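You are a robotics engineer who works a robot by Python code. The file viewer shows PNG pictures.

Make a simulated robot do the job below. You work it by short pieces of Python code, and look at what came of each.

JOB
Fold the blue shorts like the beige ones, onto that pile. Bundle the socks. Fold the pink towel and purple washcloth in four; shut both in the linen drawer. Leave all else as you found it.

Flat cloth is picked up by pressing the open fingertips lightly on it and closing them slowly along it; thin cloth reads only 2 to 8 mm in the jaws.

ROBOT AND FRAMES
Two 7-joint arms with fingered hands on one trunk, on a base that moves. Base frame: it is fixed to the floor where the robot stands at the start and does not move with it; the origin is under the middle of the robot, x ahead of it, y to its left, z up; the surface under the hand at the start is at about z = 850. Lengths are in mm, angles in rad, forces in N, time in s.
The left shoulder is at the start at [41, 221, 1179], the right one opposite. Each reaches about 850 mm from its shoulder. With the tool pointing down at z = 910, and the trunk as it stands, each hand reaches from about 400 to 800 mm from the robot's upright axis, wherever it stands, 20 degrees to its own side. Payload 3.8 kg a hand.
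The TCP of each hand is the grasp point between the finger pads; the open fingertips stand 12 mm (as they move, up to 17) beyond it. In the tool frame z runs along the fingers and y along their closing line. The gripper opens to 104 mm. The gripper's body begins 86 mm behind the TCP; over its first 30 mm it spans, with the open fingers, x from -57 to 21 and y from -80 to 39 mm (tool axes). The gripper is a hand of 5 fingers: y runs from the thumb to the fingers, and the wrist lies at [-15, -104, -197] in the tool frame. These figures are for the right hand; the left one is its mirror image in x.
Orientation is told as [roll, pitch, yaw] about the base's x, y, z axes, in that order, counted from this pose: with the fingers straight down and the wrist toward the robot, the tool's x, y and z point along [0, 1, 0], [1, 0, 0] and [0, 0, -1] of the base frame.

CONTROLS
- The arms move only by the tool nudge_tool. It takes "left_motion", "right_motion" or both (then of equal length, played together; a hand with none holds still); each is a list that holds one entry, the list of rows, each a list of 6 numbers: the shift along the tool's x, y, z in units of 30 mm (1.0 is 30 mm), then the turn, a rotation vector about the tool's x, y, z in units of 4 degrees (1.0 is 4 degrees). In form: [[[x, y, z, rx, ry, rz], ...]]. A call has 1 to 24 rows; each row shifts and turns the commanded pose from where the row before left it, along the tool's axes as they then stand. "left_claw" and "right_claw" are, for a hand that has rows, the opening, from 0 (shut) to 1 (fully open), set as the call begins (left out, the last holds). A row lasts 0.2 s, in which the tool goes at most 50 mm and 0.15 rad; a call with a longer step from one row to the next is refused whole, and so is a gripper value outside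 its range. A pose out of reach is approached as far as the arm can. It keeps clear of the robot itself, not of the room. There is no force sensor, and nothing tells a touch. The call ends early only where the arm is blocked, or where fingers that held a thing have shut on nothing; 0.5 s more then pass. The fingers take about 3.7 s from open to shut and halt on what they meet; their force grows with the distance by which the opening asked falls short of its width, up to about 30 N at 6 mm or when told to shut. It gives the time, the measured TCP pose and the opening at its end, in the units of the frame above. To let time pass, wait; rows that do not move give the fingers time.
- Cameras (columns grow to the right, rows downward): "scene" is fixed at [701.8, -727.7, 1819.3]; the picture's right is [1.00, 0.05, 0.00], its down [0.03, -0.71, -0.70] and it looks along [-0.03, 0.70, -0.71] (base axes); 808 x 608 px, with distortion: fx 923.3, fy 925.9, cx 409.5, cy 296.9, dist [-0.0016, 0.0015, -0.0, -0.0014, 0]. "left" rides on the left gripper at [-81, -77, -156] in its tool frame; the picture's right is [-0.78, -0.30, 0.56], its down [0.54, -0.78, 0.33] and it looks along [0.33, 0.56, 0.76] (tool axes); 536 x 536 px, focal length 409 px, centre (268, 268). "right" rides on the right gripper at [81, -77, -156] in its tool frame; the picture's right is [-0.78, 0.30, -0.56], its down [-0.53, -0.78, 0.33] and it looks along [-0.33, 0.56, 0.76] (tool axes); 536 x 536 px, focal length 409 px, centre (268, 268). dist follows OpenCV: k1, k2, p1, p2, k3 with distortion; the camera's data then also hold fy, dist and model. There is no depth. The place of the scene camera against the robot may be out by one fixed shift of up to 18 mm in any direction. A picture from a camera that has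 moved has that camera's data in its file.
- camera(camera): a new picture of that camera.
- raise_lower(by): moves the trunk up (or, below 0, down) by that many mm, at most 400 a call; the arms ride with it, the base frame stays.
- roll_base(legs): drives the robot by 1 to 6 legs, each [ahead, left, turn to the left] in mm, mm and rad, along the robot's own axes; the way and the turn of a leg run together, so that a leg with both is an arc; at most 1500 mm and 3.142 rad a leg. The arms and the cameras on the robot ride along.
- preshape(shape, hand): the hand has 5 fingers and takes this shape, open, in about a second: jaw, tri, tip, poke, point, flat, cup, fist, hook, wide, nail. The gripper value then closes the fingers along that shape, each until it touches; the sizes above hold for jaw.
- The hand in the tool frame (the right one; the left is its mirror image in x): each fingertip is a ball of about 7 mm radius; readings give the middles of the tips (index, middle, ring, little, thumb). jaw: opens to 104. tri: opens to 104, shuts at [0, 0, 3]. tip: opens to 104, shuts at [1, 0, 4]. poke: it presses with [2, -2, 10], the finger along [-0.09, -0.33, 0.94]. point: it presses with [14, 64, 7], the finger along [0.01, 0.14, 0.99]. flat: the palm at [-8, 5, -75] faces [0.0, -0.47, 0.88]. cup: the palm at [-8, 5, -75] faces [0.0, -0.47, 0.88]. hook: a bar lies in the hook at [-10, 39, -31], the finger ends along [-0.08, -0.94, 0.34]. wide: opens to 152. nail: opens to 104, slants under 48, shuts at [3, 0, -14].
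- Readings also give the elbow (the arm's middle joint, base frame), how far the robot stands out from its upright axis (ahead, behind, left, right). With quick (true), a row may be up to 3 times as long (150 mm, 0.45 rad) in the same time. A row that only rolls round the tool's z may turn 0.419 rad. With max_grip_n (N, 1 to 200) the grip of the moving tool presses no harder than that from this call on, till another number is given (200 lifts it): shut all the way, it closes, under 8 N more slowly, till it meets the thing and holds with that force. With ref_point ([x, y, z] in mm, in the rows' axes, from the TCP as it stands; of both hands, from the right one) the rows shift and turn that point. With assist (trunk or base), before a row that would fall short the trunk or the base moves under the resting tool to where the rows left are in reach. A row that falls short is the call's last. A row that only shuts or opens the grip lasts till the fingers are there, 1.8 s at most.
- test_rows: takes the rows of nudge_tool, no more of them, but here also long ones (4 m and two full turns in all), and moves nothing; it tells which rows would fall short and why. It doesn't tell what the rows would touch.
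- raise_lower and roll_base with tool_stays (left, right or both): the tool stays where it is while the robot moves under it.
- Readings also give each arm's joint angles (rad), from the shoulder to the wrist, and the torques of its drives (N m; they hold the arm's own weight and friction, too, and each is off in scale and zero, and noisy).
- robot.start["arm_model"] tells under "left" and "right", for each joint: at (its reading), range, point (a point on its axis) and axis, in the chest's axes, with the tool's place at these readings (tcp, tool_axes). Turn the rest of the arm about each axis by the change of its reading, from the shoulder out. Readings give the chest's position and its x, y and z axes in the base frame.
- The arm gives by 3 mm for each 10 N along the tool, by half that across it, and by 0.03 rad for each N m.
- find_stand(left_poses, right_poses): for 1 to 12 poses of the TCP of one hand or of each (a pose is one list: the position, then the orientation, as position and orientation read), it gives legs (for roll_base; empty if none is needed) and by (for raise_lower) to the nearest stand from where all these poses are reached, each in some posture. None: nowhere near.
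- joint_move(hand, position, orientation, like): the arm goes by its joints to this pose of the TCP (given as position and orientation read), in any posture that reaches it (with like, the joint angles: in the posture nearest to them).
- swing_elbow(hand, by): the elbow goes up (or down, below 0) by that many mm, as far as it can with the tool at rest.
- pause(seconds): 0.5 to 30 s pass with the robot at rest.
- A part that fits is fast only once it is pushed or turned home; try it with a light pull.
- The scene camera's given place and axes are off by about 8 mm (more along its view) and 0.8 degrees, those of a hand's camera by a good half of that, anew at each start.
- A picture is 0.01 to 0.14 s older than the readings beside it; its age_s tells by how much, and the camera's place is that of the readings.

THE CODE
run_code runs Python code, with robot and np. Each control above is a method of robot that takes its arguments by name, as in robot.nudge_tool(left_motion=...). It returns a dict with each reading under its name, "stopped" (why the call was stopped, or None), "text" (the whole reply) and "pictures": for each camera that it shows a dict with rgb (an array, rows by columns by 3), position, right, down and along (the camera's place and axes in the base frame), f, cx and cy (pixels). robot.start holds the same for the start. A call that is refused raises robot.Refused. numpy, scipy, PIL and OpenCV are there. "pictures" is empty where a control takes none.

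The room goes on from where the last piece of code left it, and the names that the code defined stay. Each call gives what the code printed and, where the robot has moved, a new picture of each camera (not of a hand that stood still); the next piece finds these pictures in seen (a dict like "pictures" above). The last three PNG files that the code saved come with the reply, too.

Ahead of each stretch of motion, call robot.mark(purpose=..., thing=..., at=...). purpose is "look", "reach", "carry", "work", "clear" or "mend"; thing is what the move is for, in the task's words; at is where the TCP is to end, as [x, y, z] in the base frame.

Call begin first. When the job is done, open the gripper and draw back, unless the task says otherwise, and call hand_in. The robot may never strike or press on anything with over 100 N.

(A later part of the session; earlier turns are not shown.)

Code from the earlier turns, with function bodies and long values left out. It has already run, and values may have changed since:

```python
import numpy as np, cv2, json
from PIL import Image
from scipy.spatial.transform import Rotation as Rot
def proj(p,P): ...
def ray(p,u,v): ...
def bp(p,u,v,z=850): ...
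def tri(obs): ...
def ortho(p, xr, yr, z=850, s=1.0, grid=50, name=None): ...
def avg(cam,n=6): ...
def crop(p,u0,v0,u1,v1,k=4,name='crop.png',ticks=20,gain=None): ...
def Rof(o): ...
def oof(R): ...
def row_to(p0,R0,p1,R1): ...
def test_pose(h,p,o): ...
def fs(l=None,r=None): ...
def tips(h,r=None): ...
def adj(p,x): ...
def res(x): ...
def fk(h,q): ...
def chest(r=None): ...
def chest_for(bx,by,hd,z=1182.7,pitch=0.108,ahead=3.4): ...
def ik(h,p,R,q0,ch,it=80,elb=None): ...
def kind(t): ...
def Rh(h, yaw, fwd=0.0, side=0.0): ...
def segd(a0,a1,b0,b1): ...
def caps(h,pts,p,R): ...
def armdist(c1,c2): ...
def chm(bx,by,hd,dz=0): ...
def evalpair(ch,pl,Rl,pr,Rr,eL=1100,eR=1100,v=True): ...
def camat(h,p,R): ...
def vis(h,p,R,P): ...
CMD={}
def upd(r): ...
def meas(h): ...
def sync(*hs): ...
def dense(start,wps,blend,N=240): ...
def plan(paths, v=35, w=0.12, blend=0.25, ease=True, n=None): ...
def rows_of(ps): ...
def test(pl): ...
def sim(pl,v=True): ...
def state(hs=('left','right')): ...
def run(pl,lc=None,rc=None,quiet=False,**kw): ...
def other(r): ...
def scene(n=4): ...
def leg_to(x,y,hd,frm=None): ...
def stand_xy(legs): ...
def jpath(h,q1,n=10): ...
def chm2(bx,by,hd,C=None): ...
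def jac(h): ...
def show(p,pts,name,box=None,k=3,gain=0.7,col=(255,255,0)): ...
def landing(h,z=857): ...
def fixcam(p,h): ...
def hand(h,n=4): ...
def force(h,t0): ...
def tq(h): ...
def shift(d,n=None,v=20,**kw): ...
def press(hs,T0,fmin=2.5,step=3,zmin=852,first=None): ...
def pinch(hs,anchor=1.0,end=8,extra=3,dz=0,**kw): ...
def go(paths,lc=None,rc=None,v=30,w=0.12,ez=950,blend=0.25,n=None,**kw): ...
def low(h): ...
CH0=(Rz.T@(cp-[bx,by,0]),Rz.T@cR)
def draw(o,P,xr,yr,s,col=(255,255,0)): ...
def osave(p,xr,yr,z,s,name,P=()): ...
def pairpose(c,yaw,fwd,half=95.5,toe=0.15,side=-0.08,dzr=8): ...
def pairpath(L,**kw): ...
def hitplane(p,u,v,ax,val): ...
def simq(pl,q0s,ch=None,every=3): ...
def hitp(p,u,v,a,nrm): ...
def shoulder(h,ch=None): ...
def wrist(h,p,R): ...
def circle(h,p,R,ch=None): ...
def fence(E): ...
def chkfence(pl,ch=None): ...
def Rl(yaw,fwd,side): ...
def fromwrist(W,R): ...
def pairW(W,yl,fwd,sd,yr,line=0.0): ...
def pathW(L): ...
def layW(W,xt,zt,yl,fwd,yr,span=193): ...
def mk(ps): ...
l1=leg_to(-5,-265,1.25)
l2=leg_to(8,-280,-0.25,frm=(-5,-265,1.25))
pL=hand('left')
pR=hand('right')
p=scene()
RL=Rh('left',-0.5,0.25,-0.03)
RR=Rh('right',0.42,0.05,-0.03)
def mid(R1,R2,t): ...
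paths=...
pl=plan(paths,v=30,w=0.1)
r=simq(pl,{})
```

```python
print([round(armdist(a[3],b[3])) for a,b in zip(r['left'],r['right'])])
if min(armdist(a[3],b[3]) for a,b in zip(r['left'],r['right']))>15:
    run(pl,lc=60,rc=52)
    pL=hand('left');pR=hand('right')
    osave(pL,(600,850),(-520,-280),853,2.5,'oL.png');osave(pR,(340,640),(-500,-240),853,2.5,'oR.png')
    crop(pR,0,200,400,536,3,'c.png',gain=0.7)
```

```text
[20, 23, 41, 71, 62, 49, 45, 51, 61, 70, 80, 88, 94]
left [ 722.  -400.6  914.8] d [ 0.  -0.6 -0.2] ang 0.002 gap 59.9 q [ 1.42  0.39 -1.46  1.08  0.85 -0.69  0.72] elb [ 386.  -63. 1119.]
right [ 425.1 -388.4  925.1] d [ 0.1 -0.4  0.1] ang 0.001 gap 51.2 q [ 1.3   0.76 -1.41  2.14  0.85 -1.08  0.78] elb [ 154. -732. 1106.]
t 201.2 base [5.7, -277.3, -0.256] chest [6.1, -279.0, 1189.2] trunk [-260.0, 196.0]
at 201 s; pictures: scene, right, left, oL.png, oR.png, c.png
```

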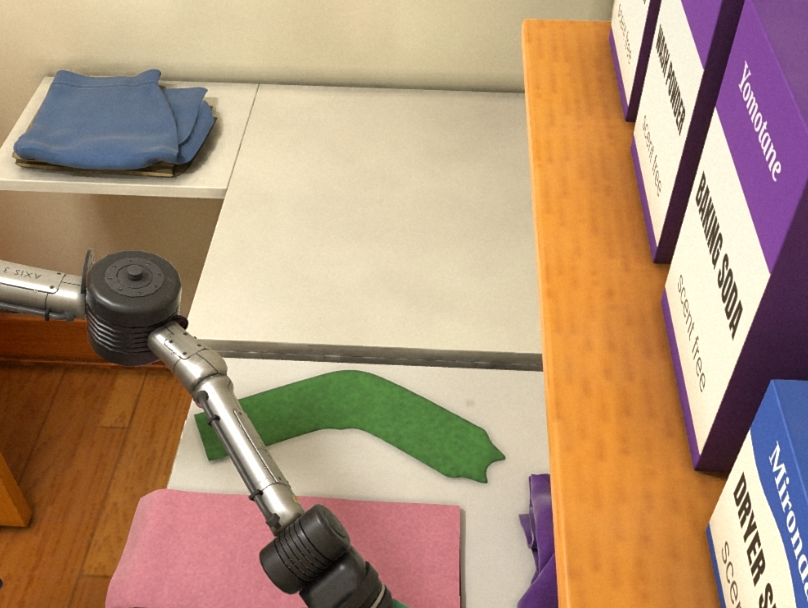

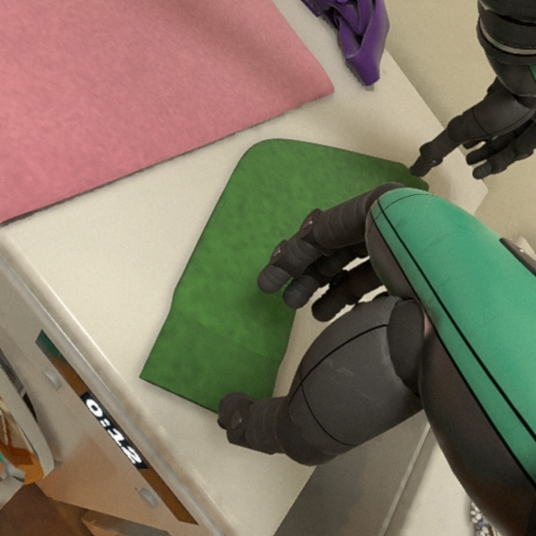

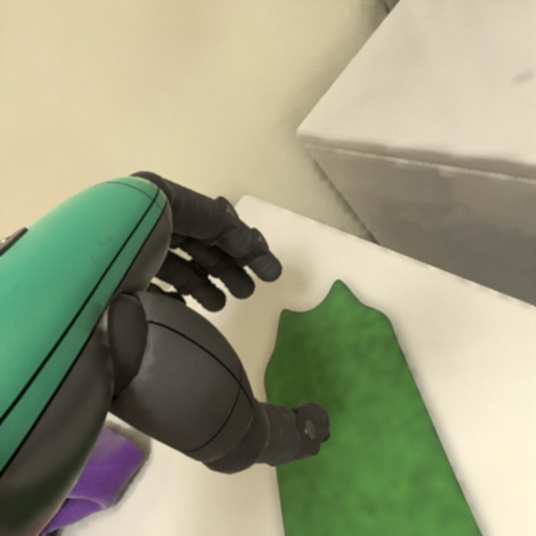

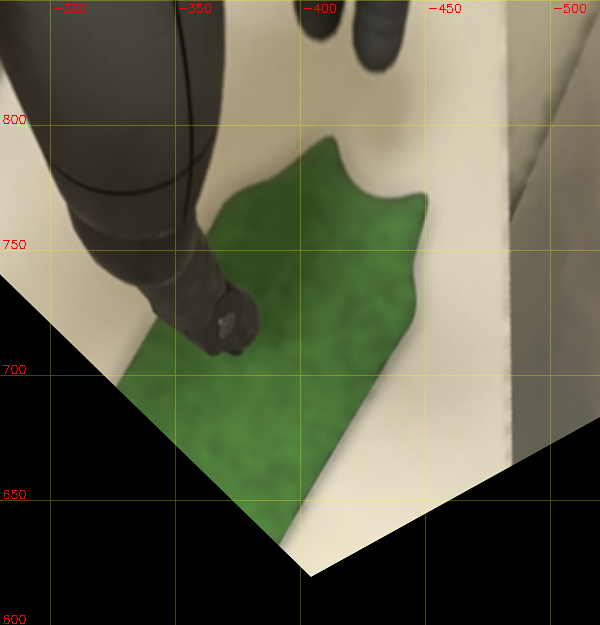

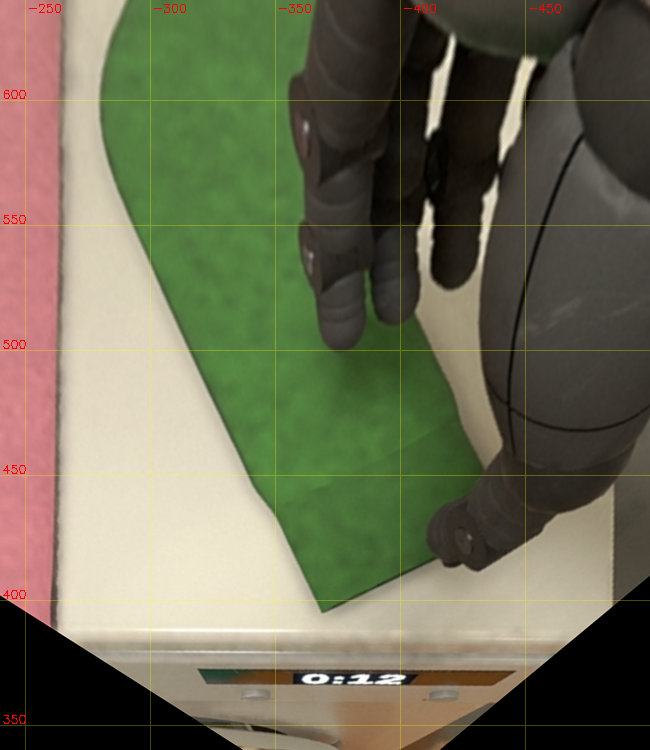

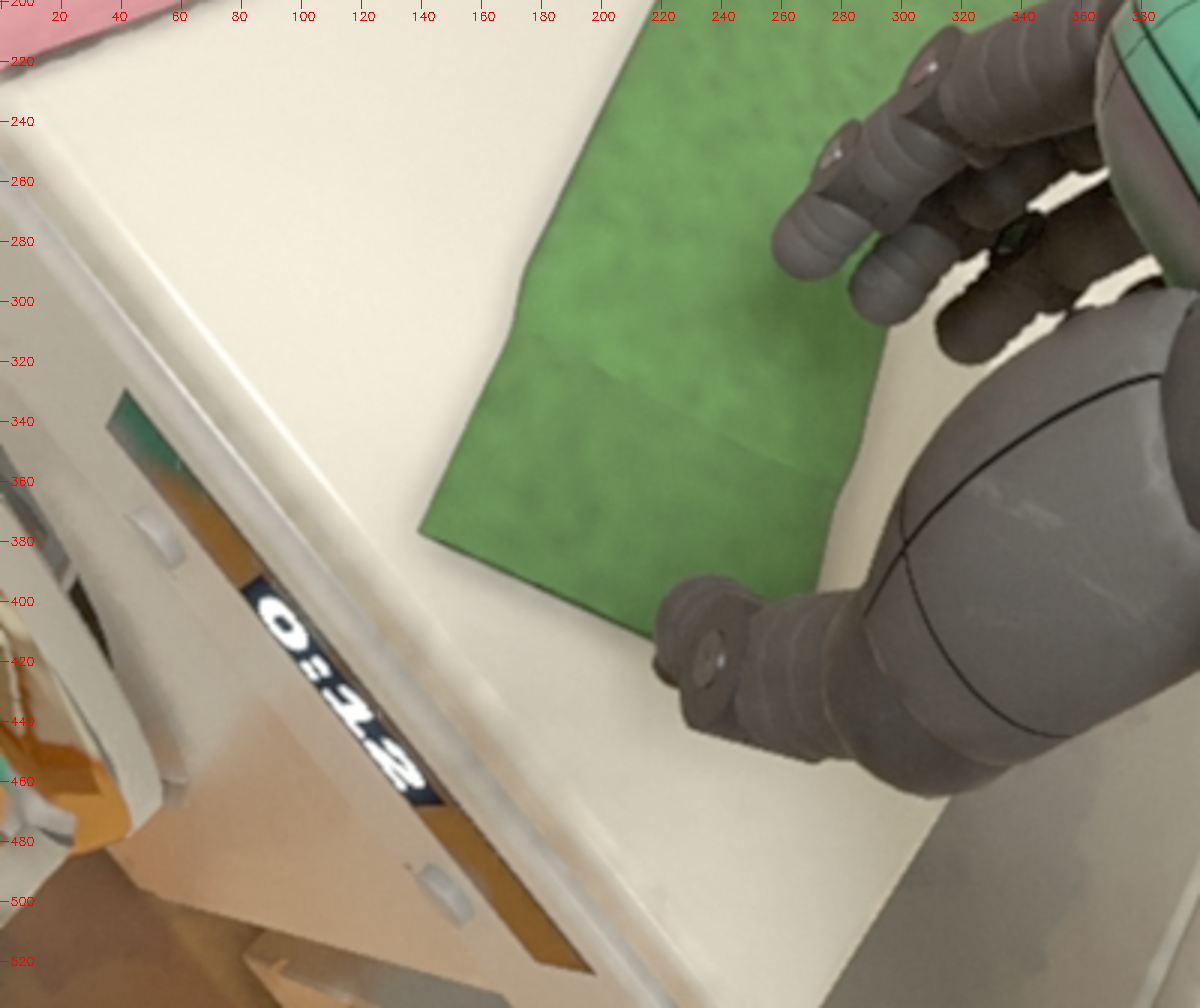

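```python
robot.mark(purpose='reach',thing='socks',at=[445,-381,857])
RL=Rh('left',-0.53,0.02,-0.03);RR=Rh('right',0.43,0.0,-0.03)
CH50=None
other(robot.raise_lower(by=-35))
go({'left':[(np.array([729,-405,864.]),RL)],'right':[(np.array([445,-381,872.]),RR)]},v=12,w=0.07)
T0={h:tq(h) for h in ['left','right']}
print(tips('left').round(),tips('right').round())
pL=hand('left');pR=hand('right')
osave(pL,(650,850),(-500,-300),853,2.5,'oL.png',[landing('left',853)][0]);osave(pR,(360,560),(-480,-280),853,2.5,'oR.png',landing('right',853))
```

```text
left [ 721.5 -399.6  881.8] d [0. 0. 0.] ang 0.000 gap 60.0 q [ 1.11  0.28 -0.82  1.16  0.51 -0.92  0.41] elb [ 367.  -83. 1002.]
right [ 424.6 -387.9  890.9] d [0. 0. 0.] ang 0.000 gap 51.2 q [ 0.94  0.66 -1.01  2.18  0.73 -1.3   0.59] elb [ 140. -707.  986.]
t 202.3 base [5.7, -277.3, -0.256] chest [16.4, -281.8, 1152.5] trunk [-225.0, 231.0]
left maxerr 0 min elbow z 1002 end q [ 1.29  0.1  -0.83  0.74  0.69 -1.01  0.19] elbow [ 379. -140. 1047.] ext 600
right maxerr 0 min elbow z 983 end q [ 0.97  0.58 -1.05  2.05  0.74 -1.31  0.54] elbow [ 158. -690.  983.] ext 374
arm gap 94
5 rows: every row is in reach
left [ 730.  -405.4  862.3] d [ 1.  -0.4 -1.7] ang 0.005 gap 60.0 q [ 1.29  0.11 -0.82  0.75  0.69 -1.01  0.19] elb [ 380. -139. 1045.]
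right [ 445.6 -380.9  870.8] d [ 0.6  0.1 -1.2] ang 0.006 gap 51.2 q [ 0.97  0.58 -1.05  2.05  0.74 -1.31  0.54] elb [ 159. -690.  983.]
t 203.8 base [5.7, -277.3, -0.256] chest [17.4, -282.0, 1152.3] trunk [-225.0, 231.0]
[[ 759. -429.  859.]
 [ 767. -415.  859.]
 [ 776. -401.  863.]
 [ 786. -388.  874.]
 [ 697. -387.  858.]] [[ 472. -361.  867.]
 [ 480. -376.  866.]
 [ 488. -392.  870.]
 [ 497. -404.  882.]
 [ 414. -395.  868.]]
at 204 s; pictures: scene, right, left, oL.png, oR.png
```

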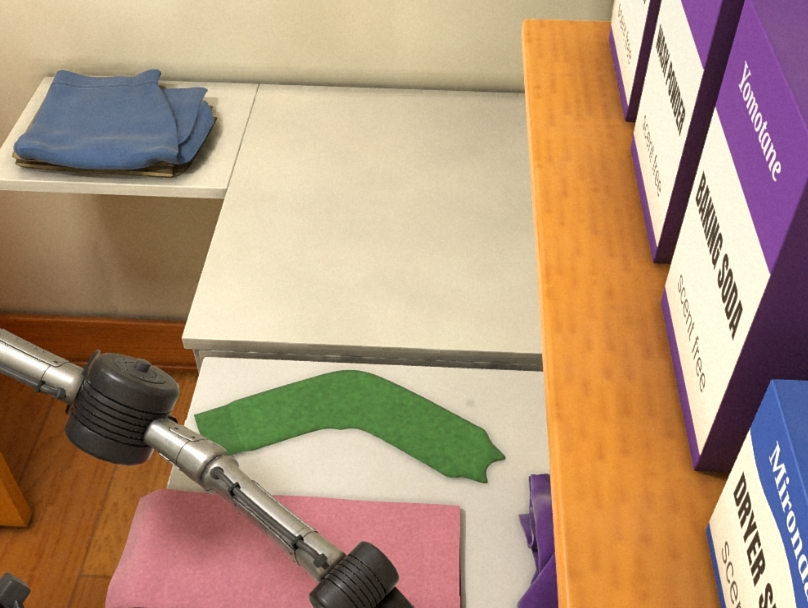

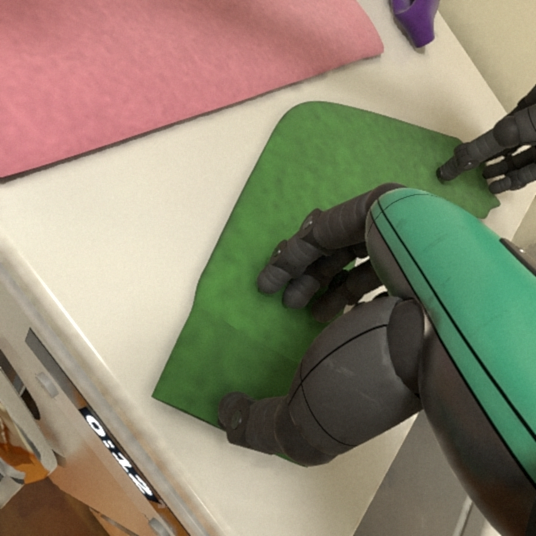

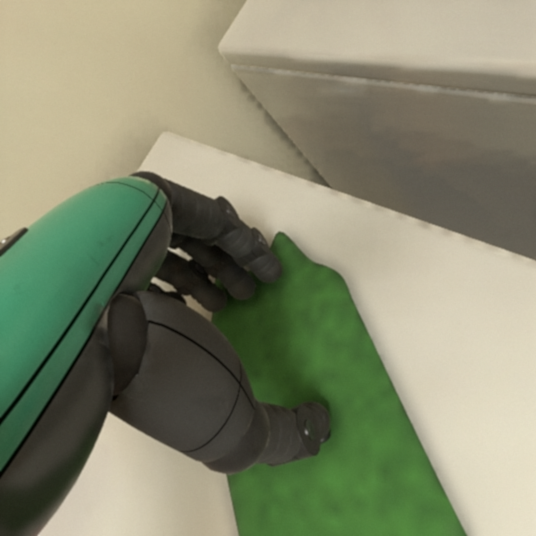

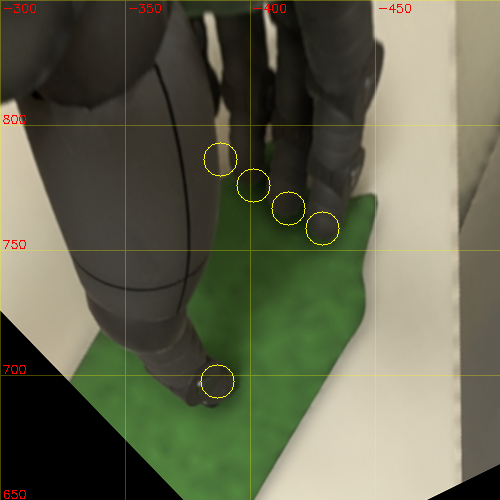

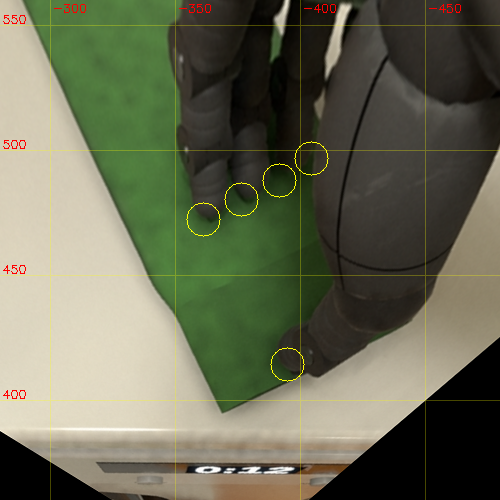

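```python
shift({'left':[0,0,-2],'right':[3,1,-4]},n=1,quiet=True)
for h in ['left','right']: print(force(h,T0[h]).round(1))
press(['left','right'],T0,fmin=2.5,step=2.5,zmin={'left':852,'right':855})
```

```text
[ 0.1 -0.9  1.1]
[1.4 1.3 1.2]
left z 859.5 F [ 0.8 -0.8  2.4] dz -0.7 [4.1 4.3 3.1]
right z 865.5 F [-0.8 -0.4  6.5] dz 2.3 [3.6 4.2 3.9]
left z 857.0 F [-0.8  0.8  5.5] dz 1.4 [4.1 4.3 2.7]
at 206 s; pictures: scene, right, left
```

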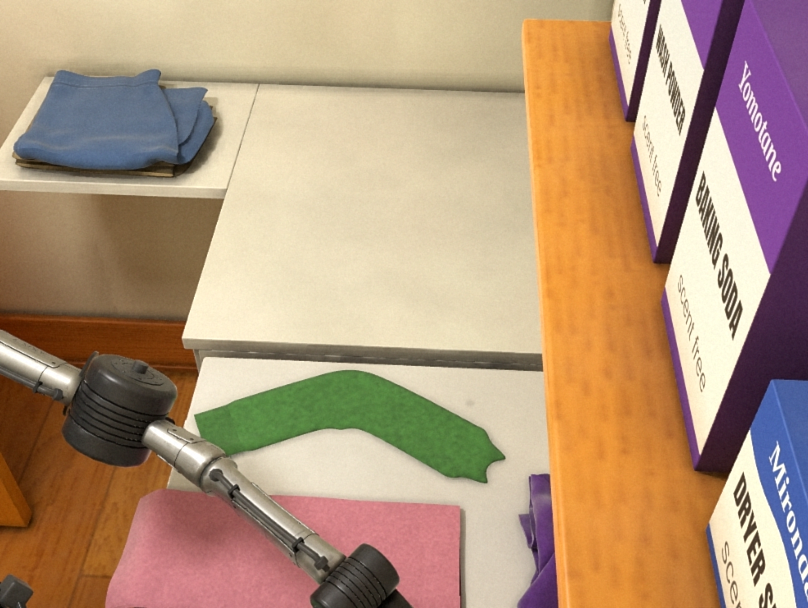

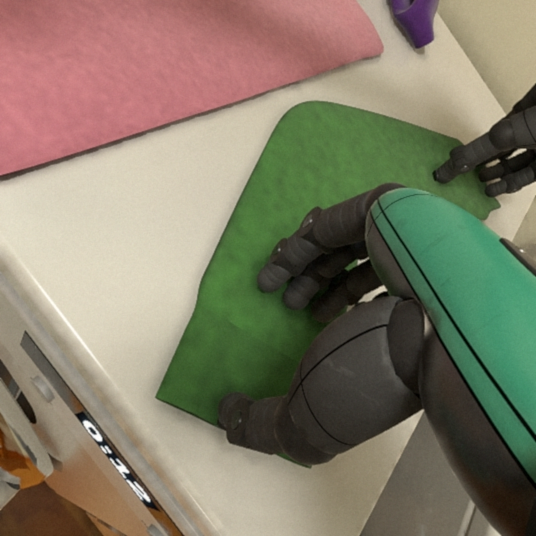

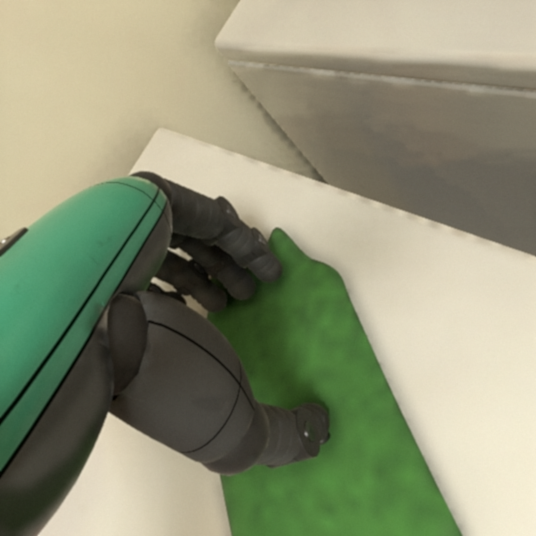

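```python
pinch(['left','right'],anchor={'left':1,'right':-1},max_grip_n=12)
G2={h:CMD[h] for h in CMD}
pL=hand('left');pR=hand('right')
Image.fromarray(np.hstack([pL['rgb'],pR['rgb']])).save('h.png')
```

```text
left [ 707.3 -393.4  859.3] d [ 0.8 -1.6  2.3] ang 0.008 gap 0.0 q [ 1.19  0.21 -0.82  0.98  0.65 -1.07  0.27] elb [ 375. -107. 1021.]
right [ 467.1 -371.7  868.1] d [-0.8 -0.8  2.6] ang 0.004 gap 0.0 q [ 1.    0.51 -1.06  1.95  0.74 -1.29  0.51] elb [ 173. -675.  982.]
t 209.5 base [5.7, -277.3, -0.256] chest [15.9, -281.6, 1152.5] trunk [-225.0, 231.0]
at 209 s; pictures: scene, right, left, h.png
```

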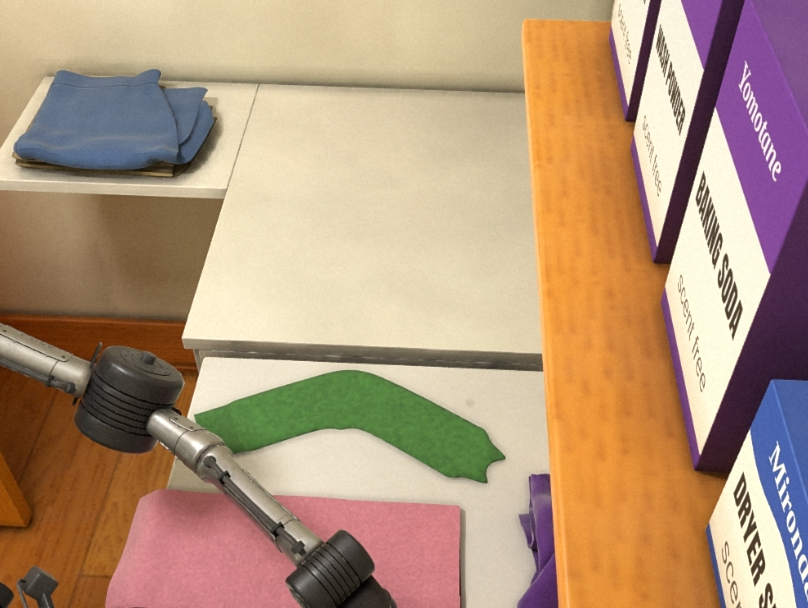

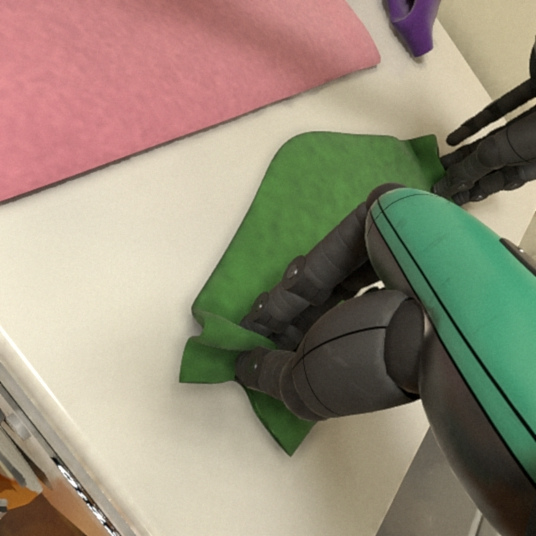

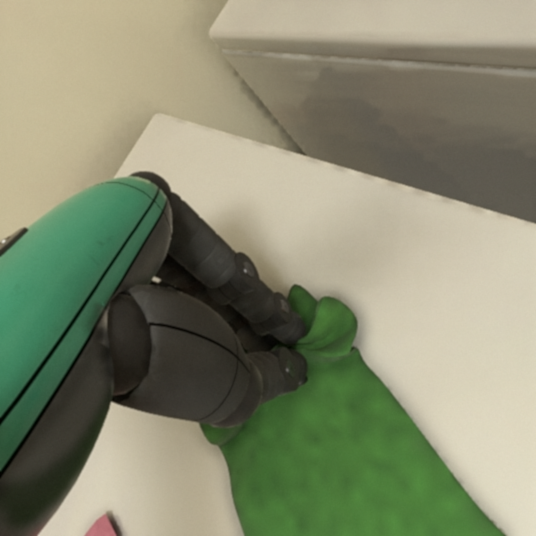

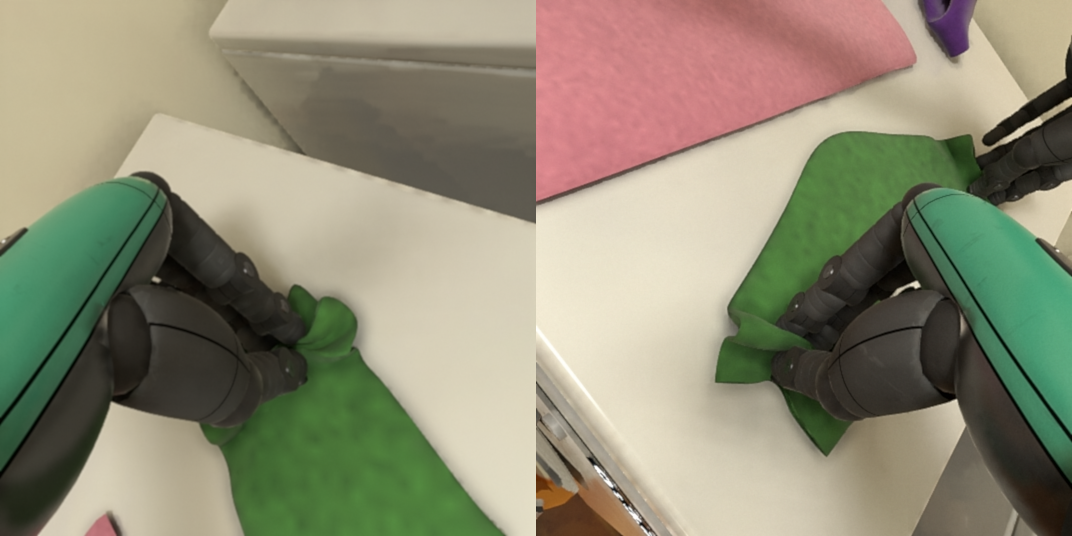

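```python
robot.mark(purpose='carry',thing='second sock',at=[590,-10,865])
ds=[[0,6,30],[0,35,90],[0,90,140]]
ok=go({h:[(G2[h][0]+np.array(d,float),G2[h][1]) for d in ds] for h in ['left','right']},v=25)
pL=hand('left');pR=hand('right')
Image.fromarray(np.hstack([pL['rgb'],pR['rgb']])).save('h.png')
```

```text
left maxerr 0 min elbow z 1021 end q [ 1.3   0.43 -0.69  1.25  0.82 -1.39  0.21] elbow [ 387.  -42. 1058.] ext 537
right maxerr 0 min elbow z 981 end q [ 1.28  0.18 -1.01  1.85  0.83 -1.6   0.66] elbow [ 254. -600. 1040.] ext 420
arm gap 73
9 rows: every row is in reach
left [ 707.8 -302.6  995.3] d [ 1.3 -0.8 -1.7] ang 0.004 gap 0.0 q [ 1.29  0.44 -0.7   1.26  0.82 -1.38  0.22] elb [ 388.  -41. 1058.]
right [ 467.6 -280.6 1003.7] d [-0.3  0.3 -1.8] ang 0.006 gap 0.0 q [ 1.27  0.17 -1.01  1.86  0.82 -1.61  0.65] elb [ 255. -599. 1038.]
t 211.9 base [5.7, -277.3, -0.256] chest [17.2, -282.0, 1153.2] trunk [-225.0, 231.0]
at 212 s; pictures: scene, right, left, h.png
```

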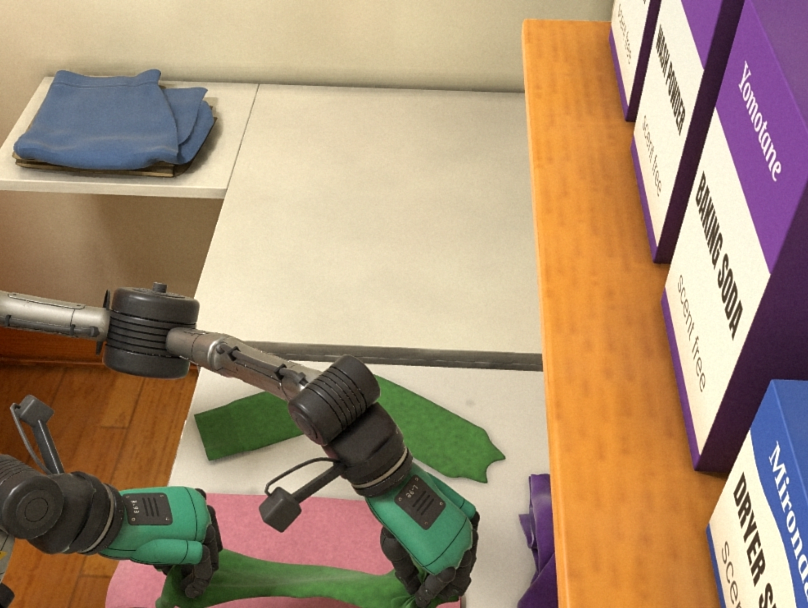

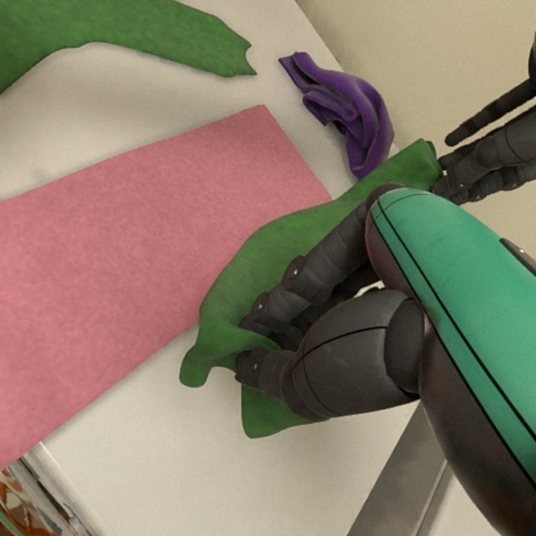

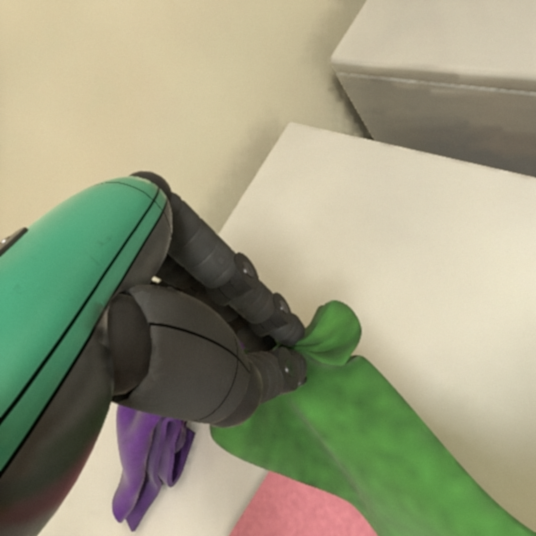

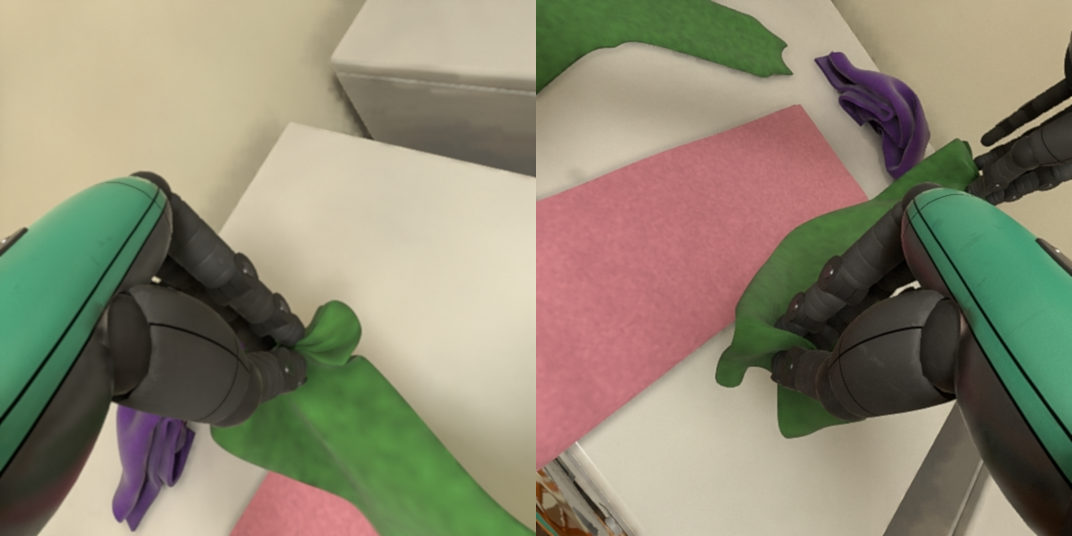

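```python
WC1=pR;WC2=pL
other(robot.roll_base(legs=[leg_to(2,15,-0.2)]))
p=scene();pL=hand('left');pR=hand('right')
crop(p,150,150,560,520,2,'s.png',gain=0.8)
```

```text
left [704.4  26.6 994.7] d [0. 0. 0.] ang 0.000 gap 0.0 q [ 1.29  0.44 -0.7   1.26  0.82 -1.38  0.22] elb [ 371.  270. 1057.]
right [ 463.9   35.  1004.1] d [0. 0. 0.] ang 0.000 gap 0.0 q [ 1.27  0.17 -1.    1.86  0.82 -1.61  0.65] elb [ 268. -295. 1038.]
t 214.8 base [0.5, 11.9, -0.206] chest [13.7, 9.8, 1153.2] trunk [-226.0, 231.0]
at 215 s; pictures: scene, right, left, s.png
```

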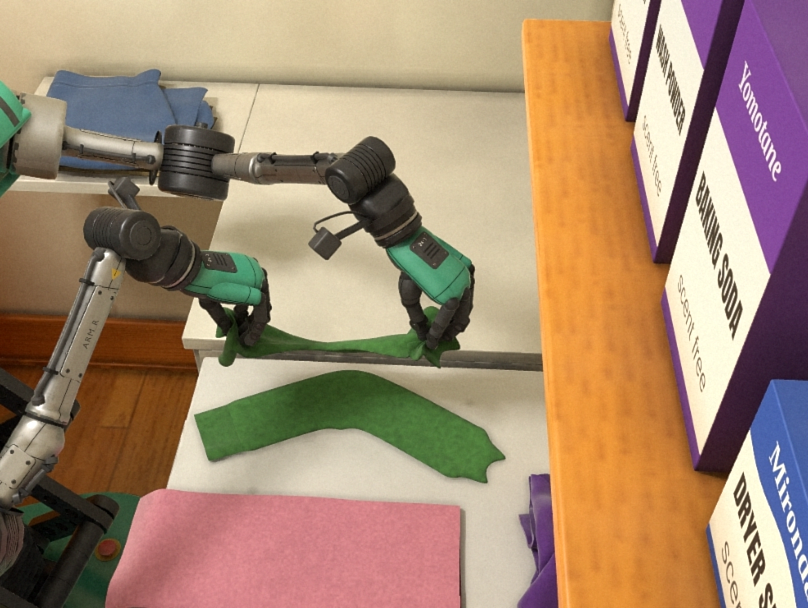

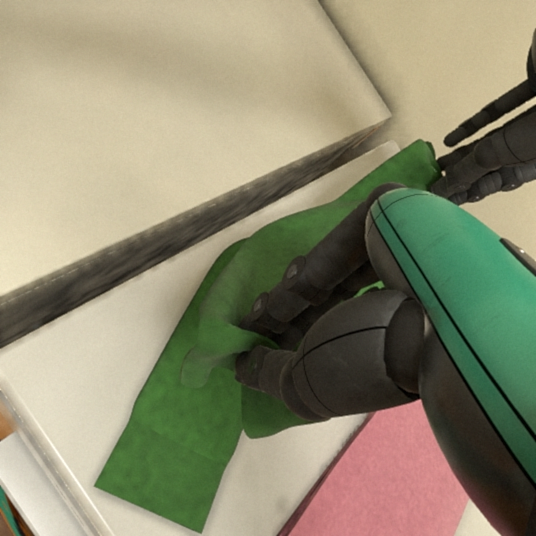

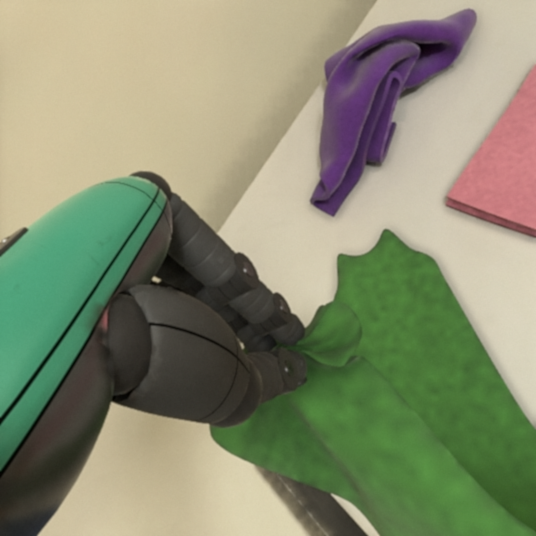

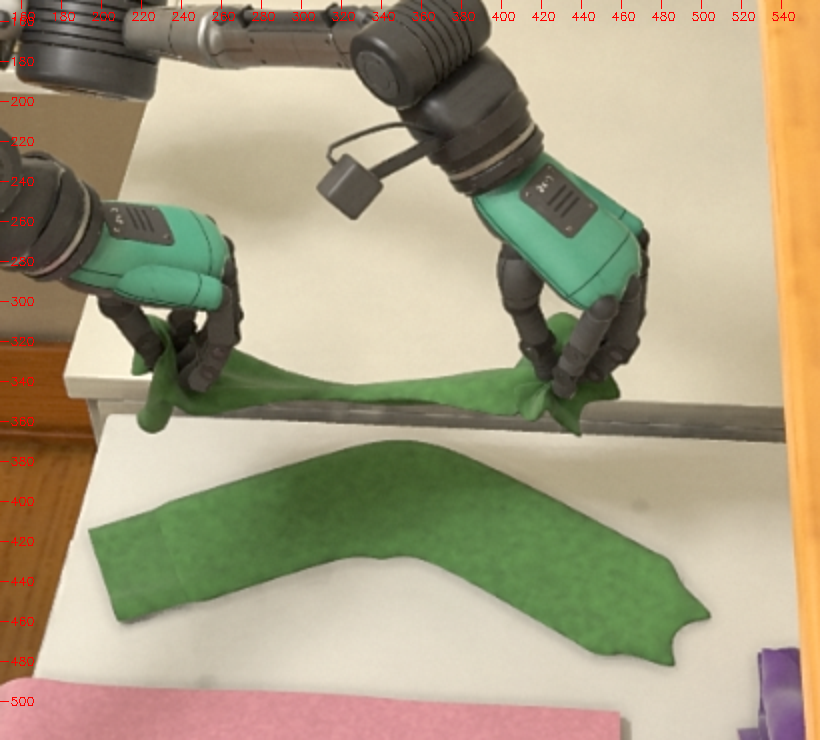

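```python
WC3=pL
osave(pL,(620,980),(-300,60),853,2.2,'oL.png');osave(pR,(360,640),(-130,130),853,2.2,'oR.png')
crop(pL,280,0,520,240,4,'c.png',gain=0.6)
```

```text
at 215 s; pictures: oL.png, oR.png, c.png
```

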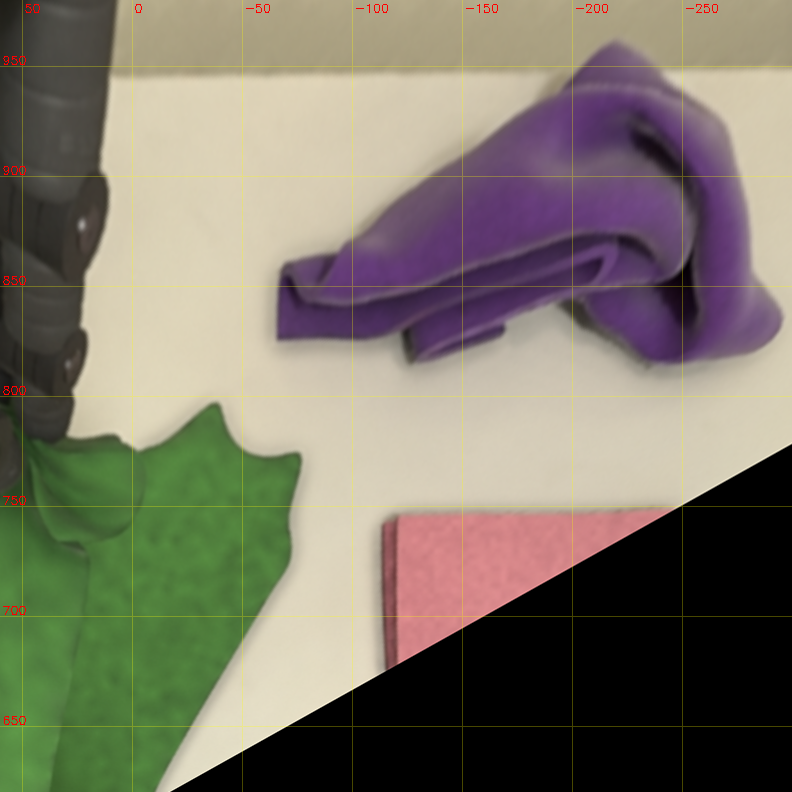

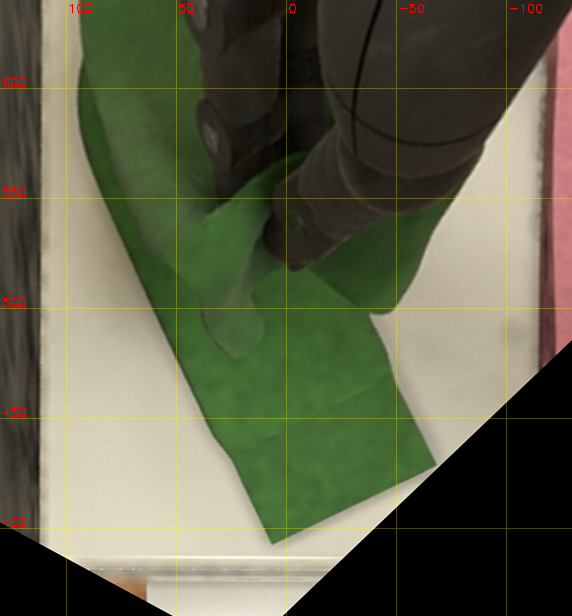

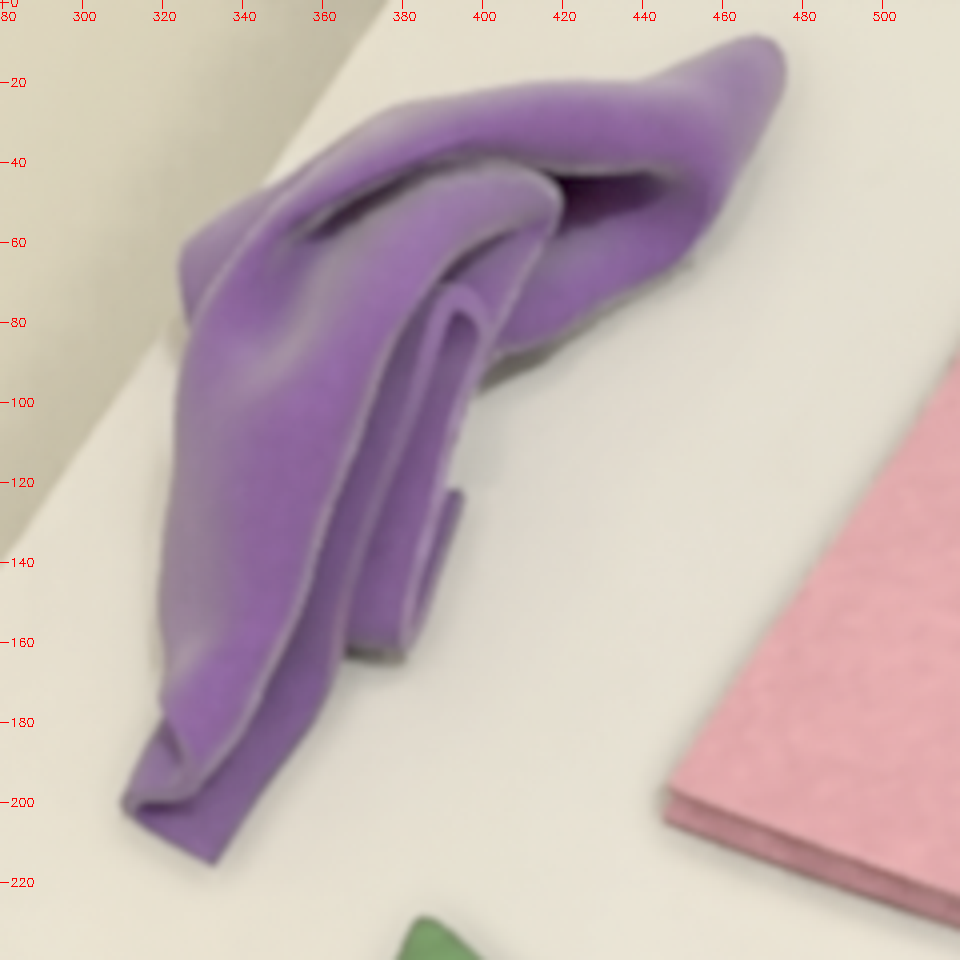

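```python
F={'left':G2['left'][0]+np.array([2,373.5,0]),'right':G2['right'][0]+np.array([-2,375,0])}
ds=[[0,33,75],[0,11,40],[0,0,13]]
ok=go({h:[(F[h]+np.array(d,float),G2[h][1]) for d in ds] for h in ['left','right']},v=20)
T0={h:tq(h) for h in ['left','right']}
p=scene();osave(p,(350,850),(-130,150),857,2.0,'o.png')
```

```text
left maxerr 0 min elbow z 1016 end q [ 1.16  0.33 -0.78  1.1   0.75 -1.12  0.16] elbow [ 358.  240. 1016.] ext 560
right maxerr 0 min elbow z 984 end q [ 1.05  0.34 -1.14  1.9   0.63 -1.38  0.68] elbow [ 221. -332.  984.] ext 410
arm gap 73
9 rows: every row is in reach
left [708.6 -19.  871.2] d [ 0.1 -0.7  1.2] ang 0.005 gap 0.0 q [ 1.15  0.32 -0.76  1.1   0.74 -1.13  0.17] elb [ 357.  239. 1015.]
right [466.2   3.2 878.5] d [ 0.3 -0.9  0. ] ang 0.004 gap 0.0 q [ 1.04  0.34 -1.13  1.9   0.62 -1.38  0.67] elb [ 220. -332.  981.]
t 217.5 base [0.5, 11.8, -0.206] chest [13.7, 8.9, 1153.3] trunk [-226.0, 231.0]
at 218 s; pictures: scene, right, left, o.png
```

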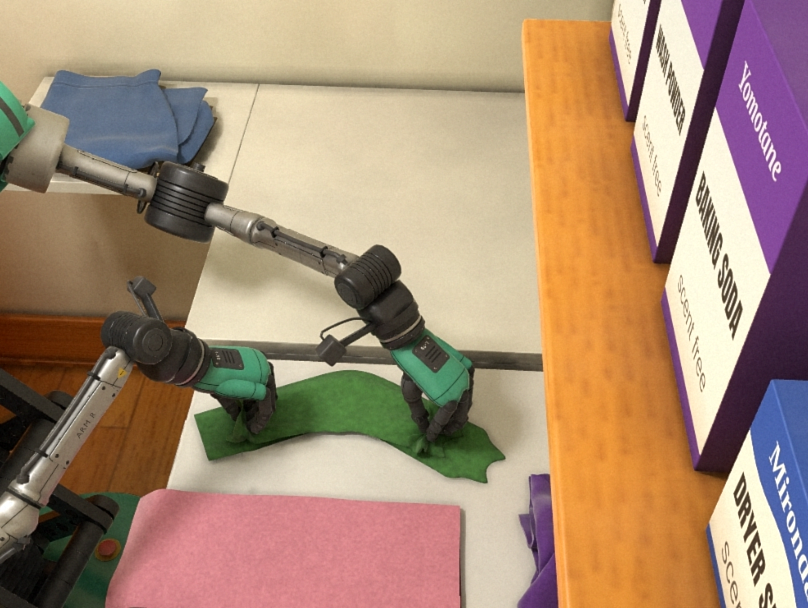

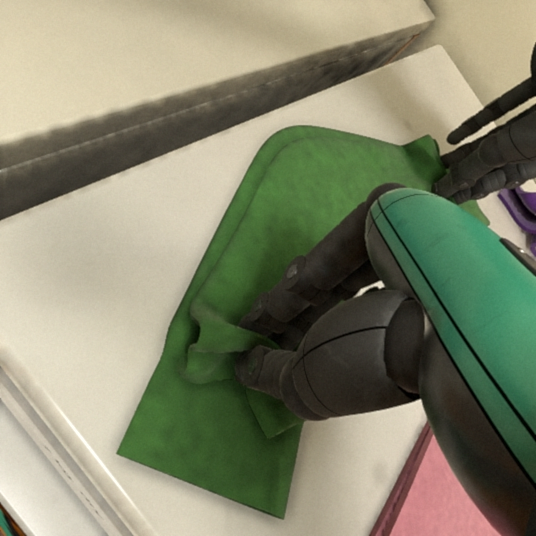

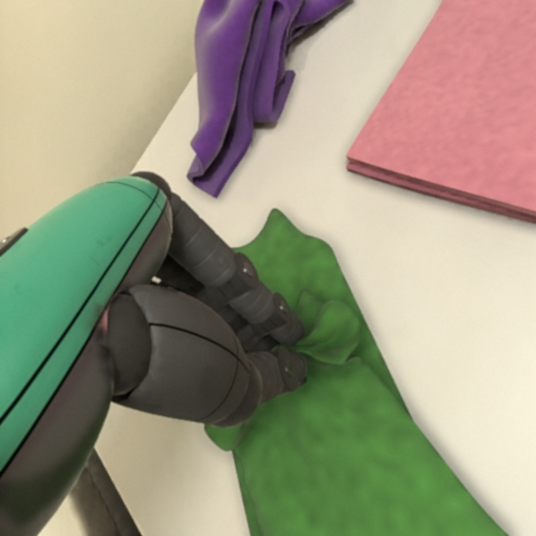

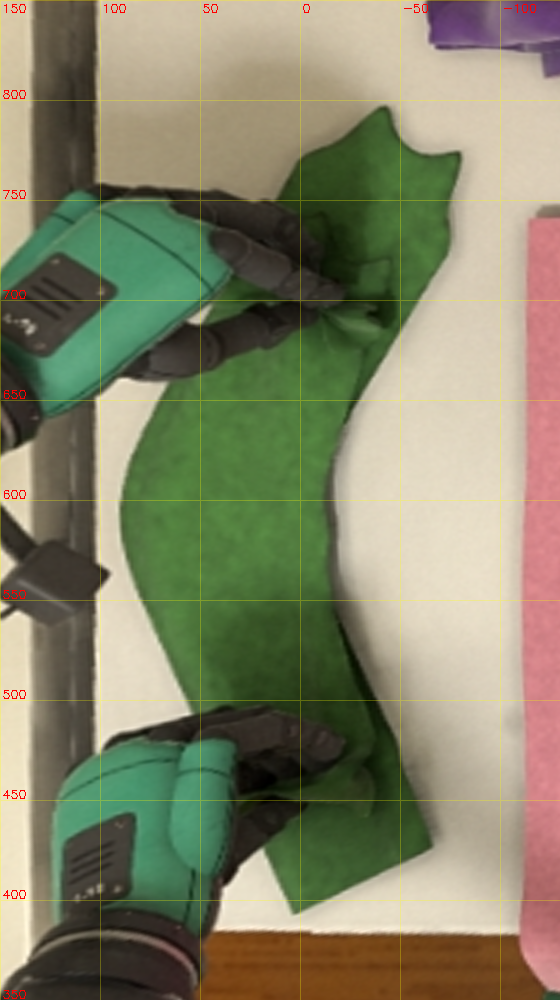

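```python
shift({'left':[-1,3,-6],'right':[1,3,-5]},n=1,quiet=True)
press(['left','right'],T0,fmin=1.5,step=2,zmin={'left':856,'right':863})
def unpinch(op,anchor,end=8,extra=1,dz=0,over=0,**kw):
    pl={};n=int(np.ceil((max(op.values())-end)/5.6))
    for h in op:
        p,R=CMD[h];d=R[:,1].copy();d[2]=0;d=anchor[h]*d/np.linalg.norm(d)*((op[h]-end)/2)
        nh=int(np.ceil((op[h]-end)/5.6))
        pl[h]=[(p+(d+[0,0,dz])*min(max(i-1,0)/nh,1),R) for i in range(n+extra+2)]
    return run(pl,lc=op.get('left'),rc=op.get('right'),**kw)
unpinch({'left':62,'right':54},{'left':1,'right':-1})
for h in ['left','right']: print(force(h,T0[h]).round(1))
p=scene();osave(p,(350,850),(-130,150),857,2.0,'o.png')
```

```text
left z 862.0 F [-0.2  0.3  1.5] dz 1.5 [4.  5.1 3.7]
right z 871.5 F [-0.6 -0.3  2.6] dz 0.5 [4.1 5.3 4.3]
left [730.6 -29.4 862.8] d [-0.2 -0.4  0.8] ang 0.004 gap 62.2 q [ 1.22  0.23 -0.76  0.9   0.75 -1.06  0.08] elb [ 365.  211. 1030.]
right [446.   -3.8 871.2] d [ 0.  -1.3 -0.3] ang 0.004 gap 54.8 q [ 1.02  0.39 -1.15  1.98  0.61 -1.38  0.71] elb [ 209. -345.  978.]
t 222.2 base [0.5, 11.8, -0.206] chest [13.7, 8.9, 1153.1] trunk [-226.0, 231.0]
[ 0.4 -0.2 -0. ]
[0.  0.  0.6]
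at 222 s; pictures: scene, right, left, o.png
```

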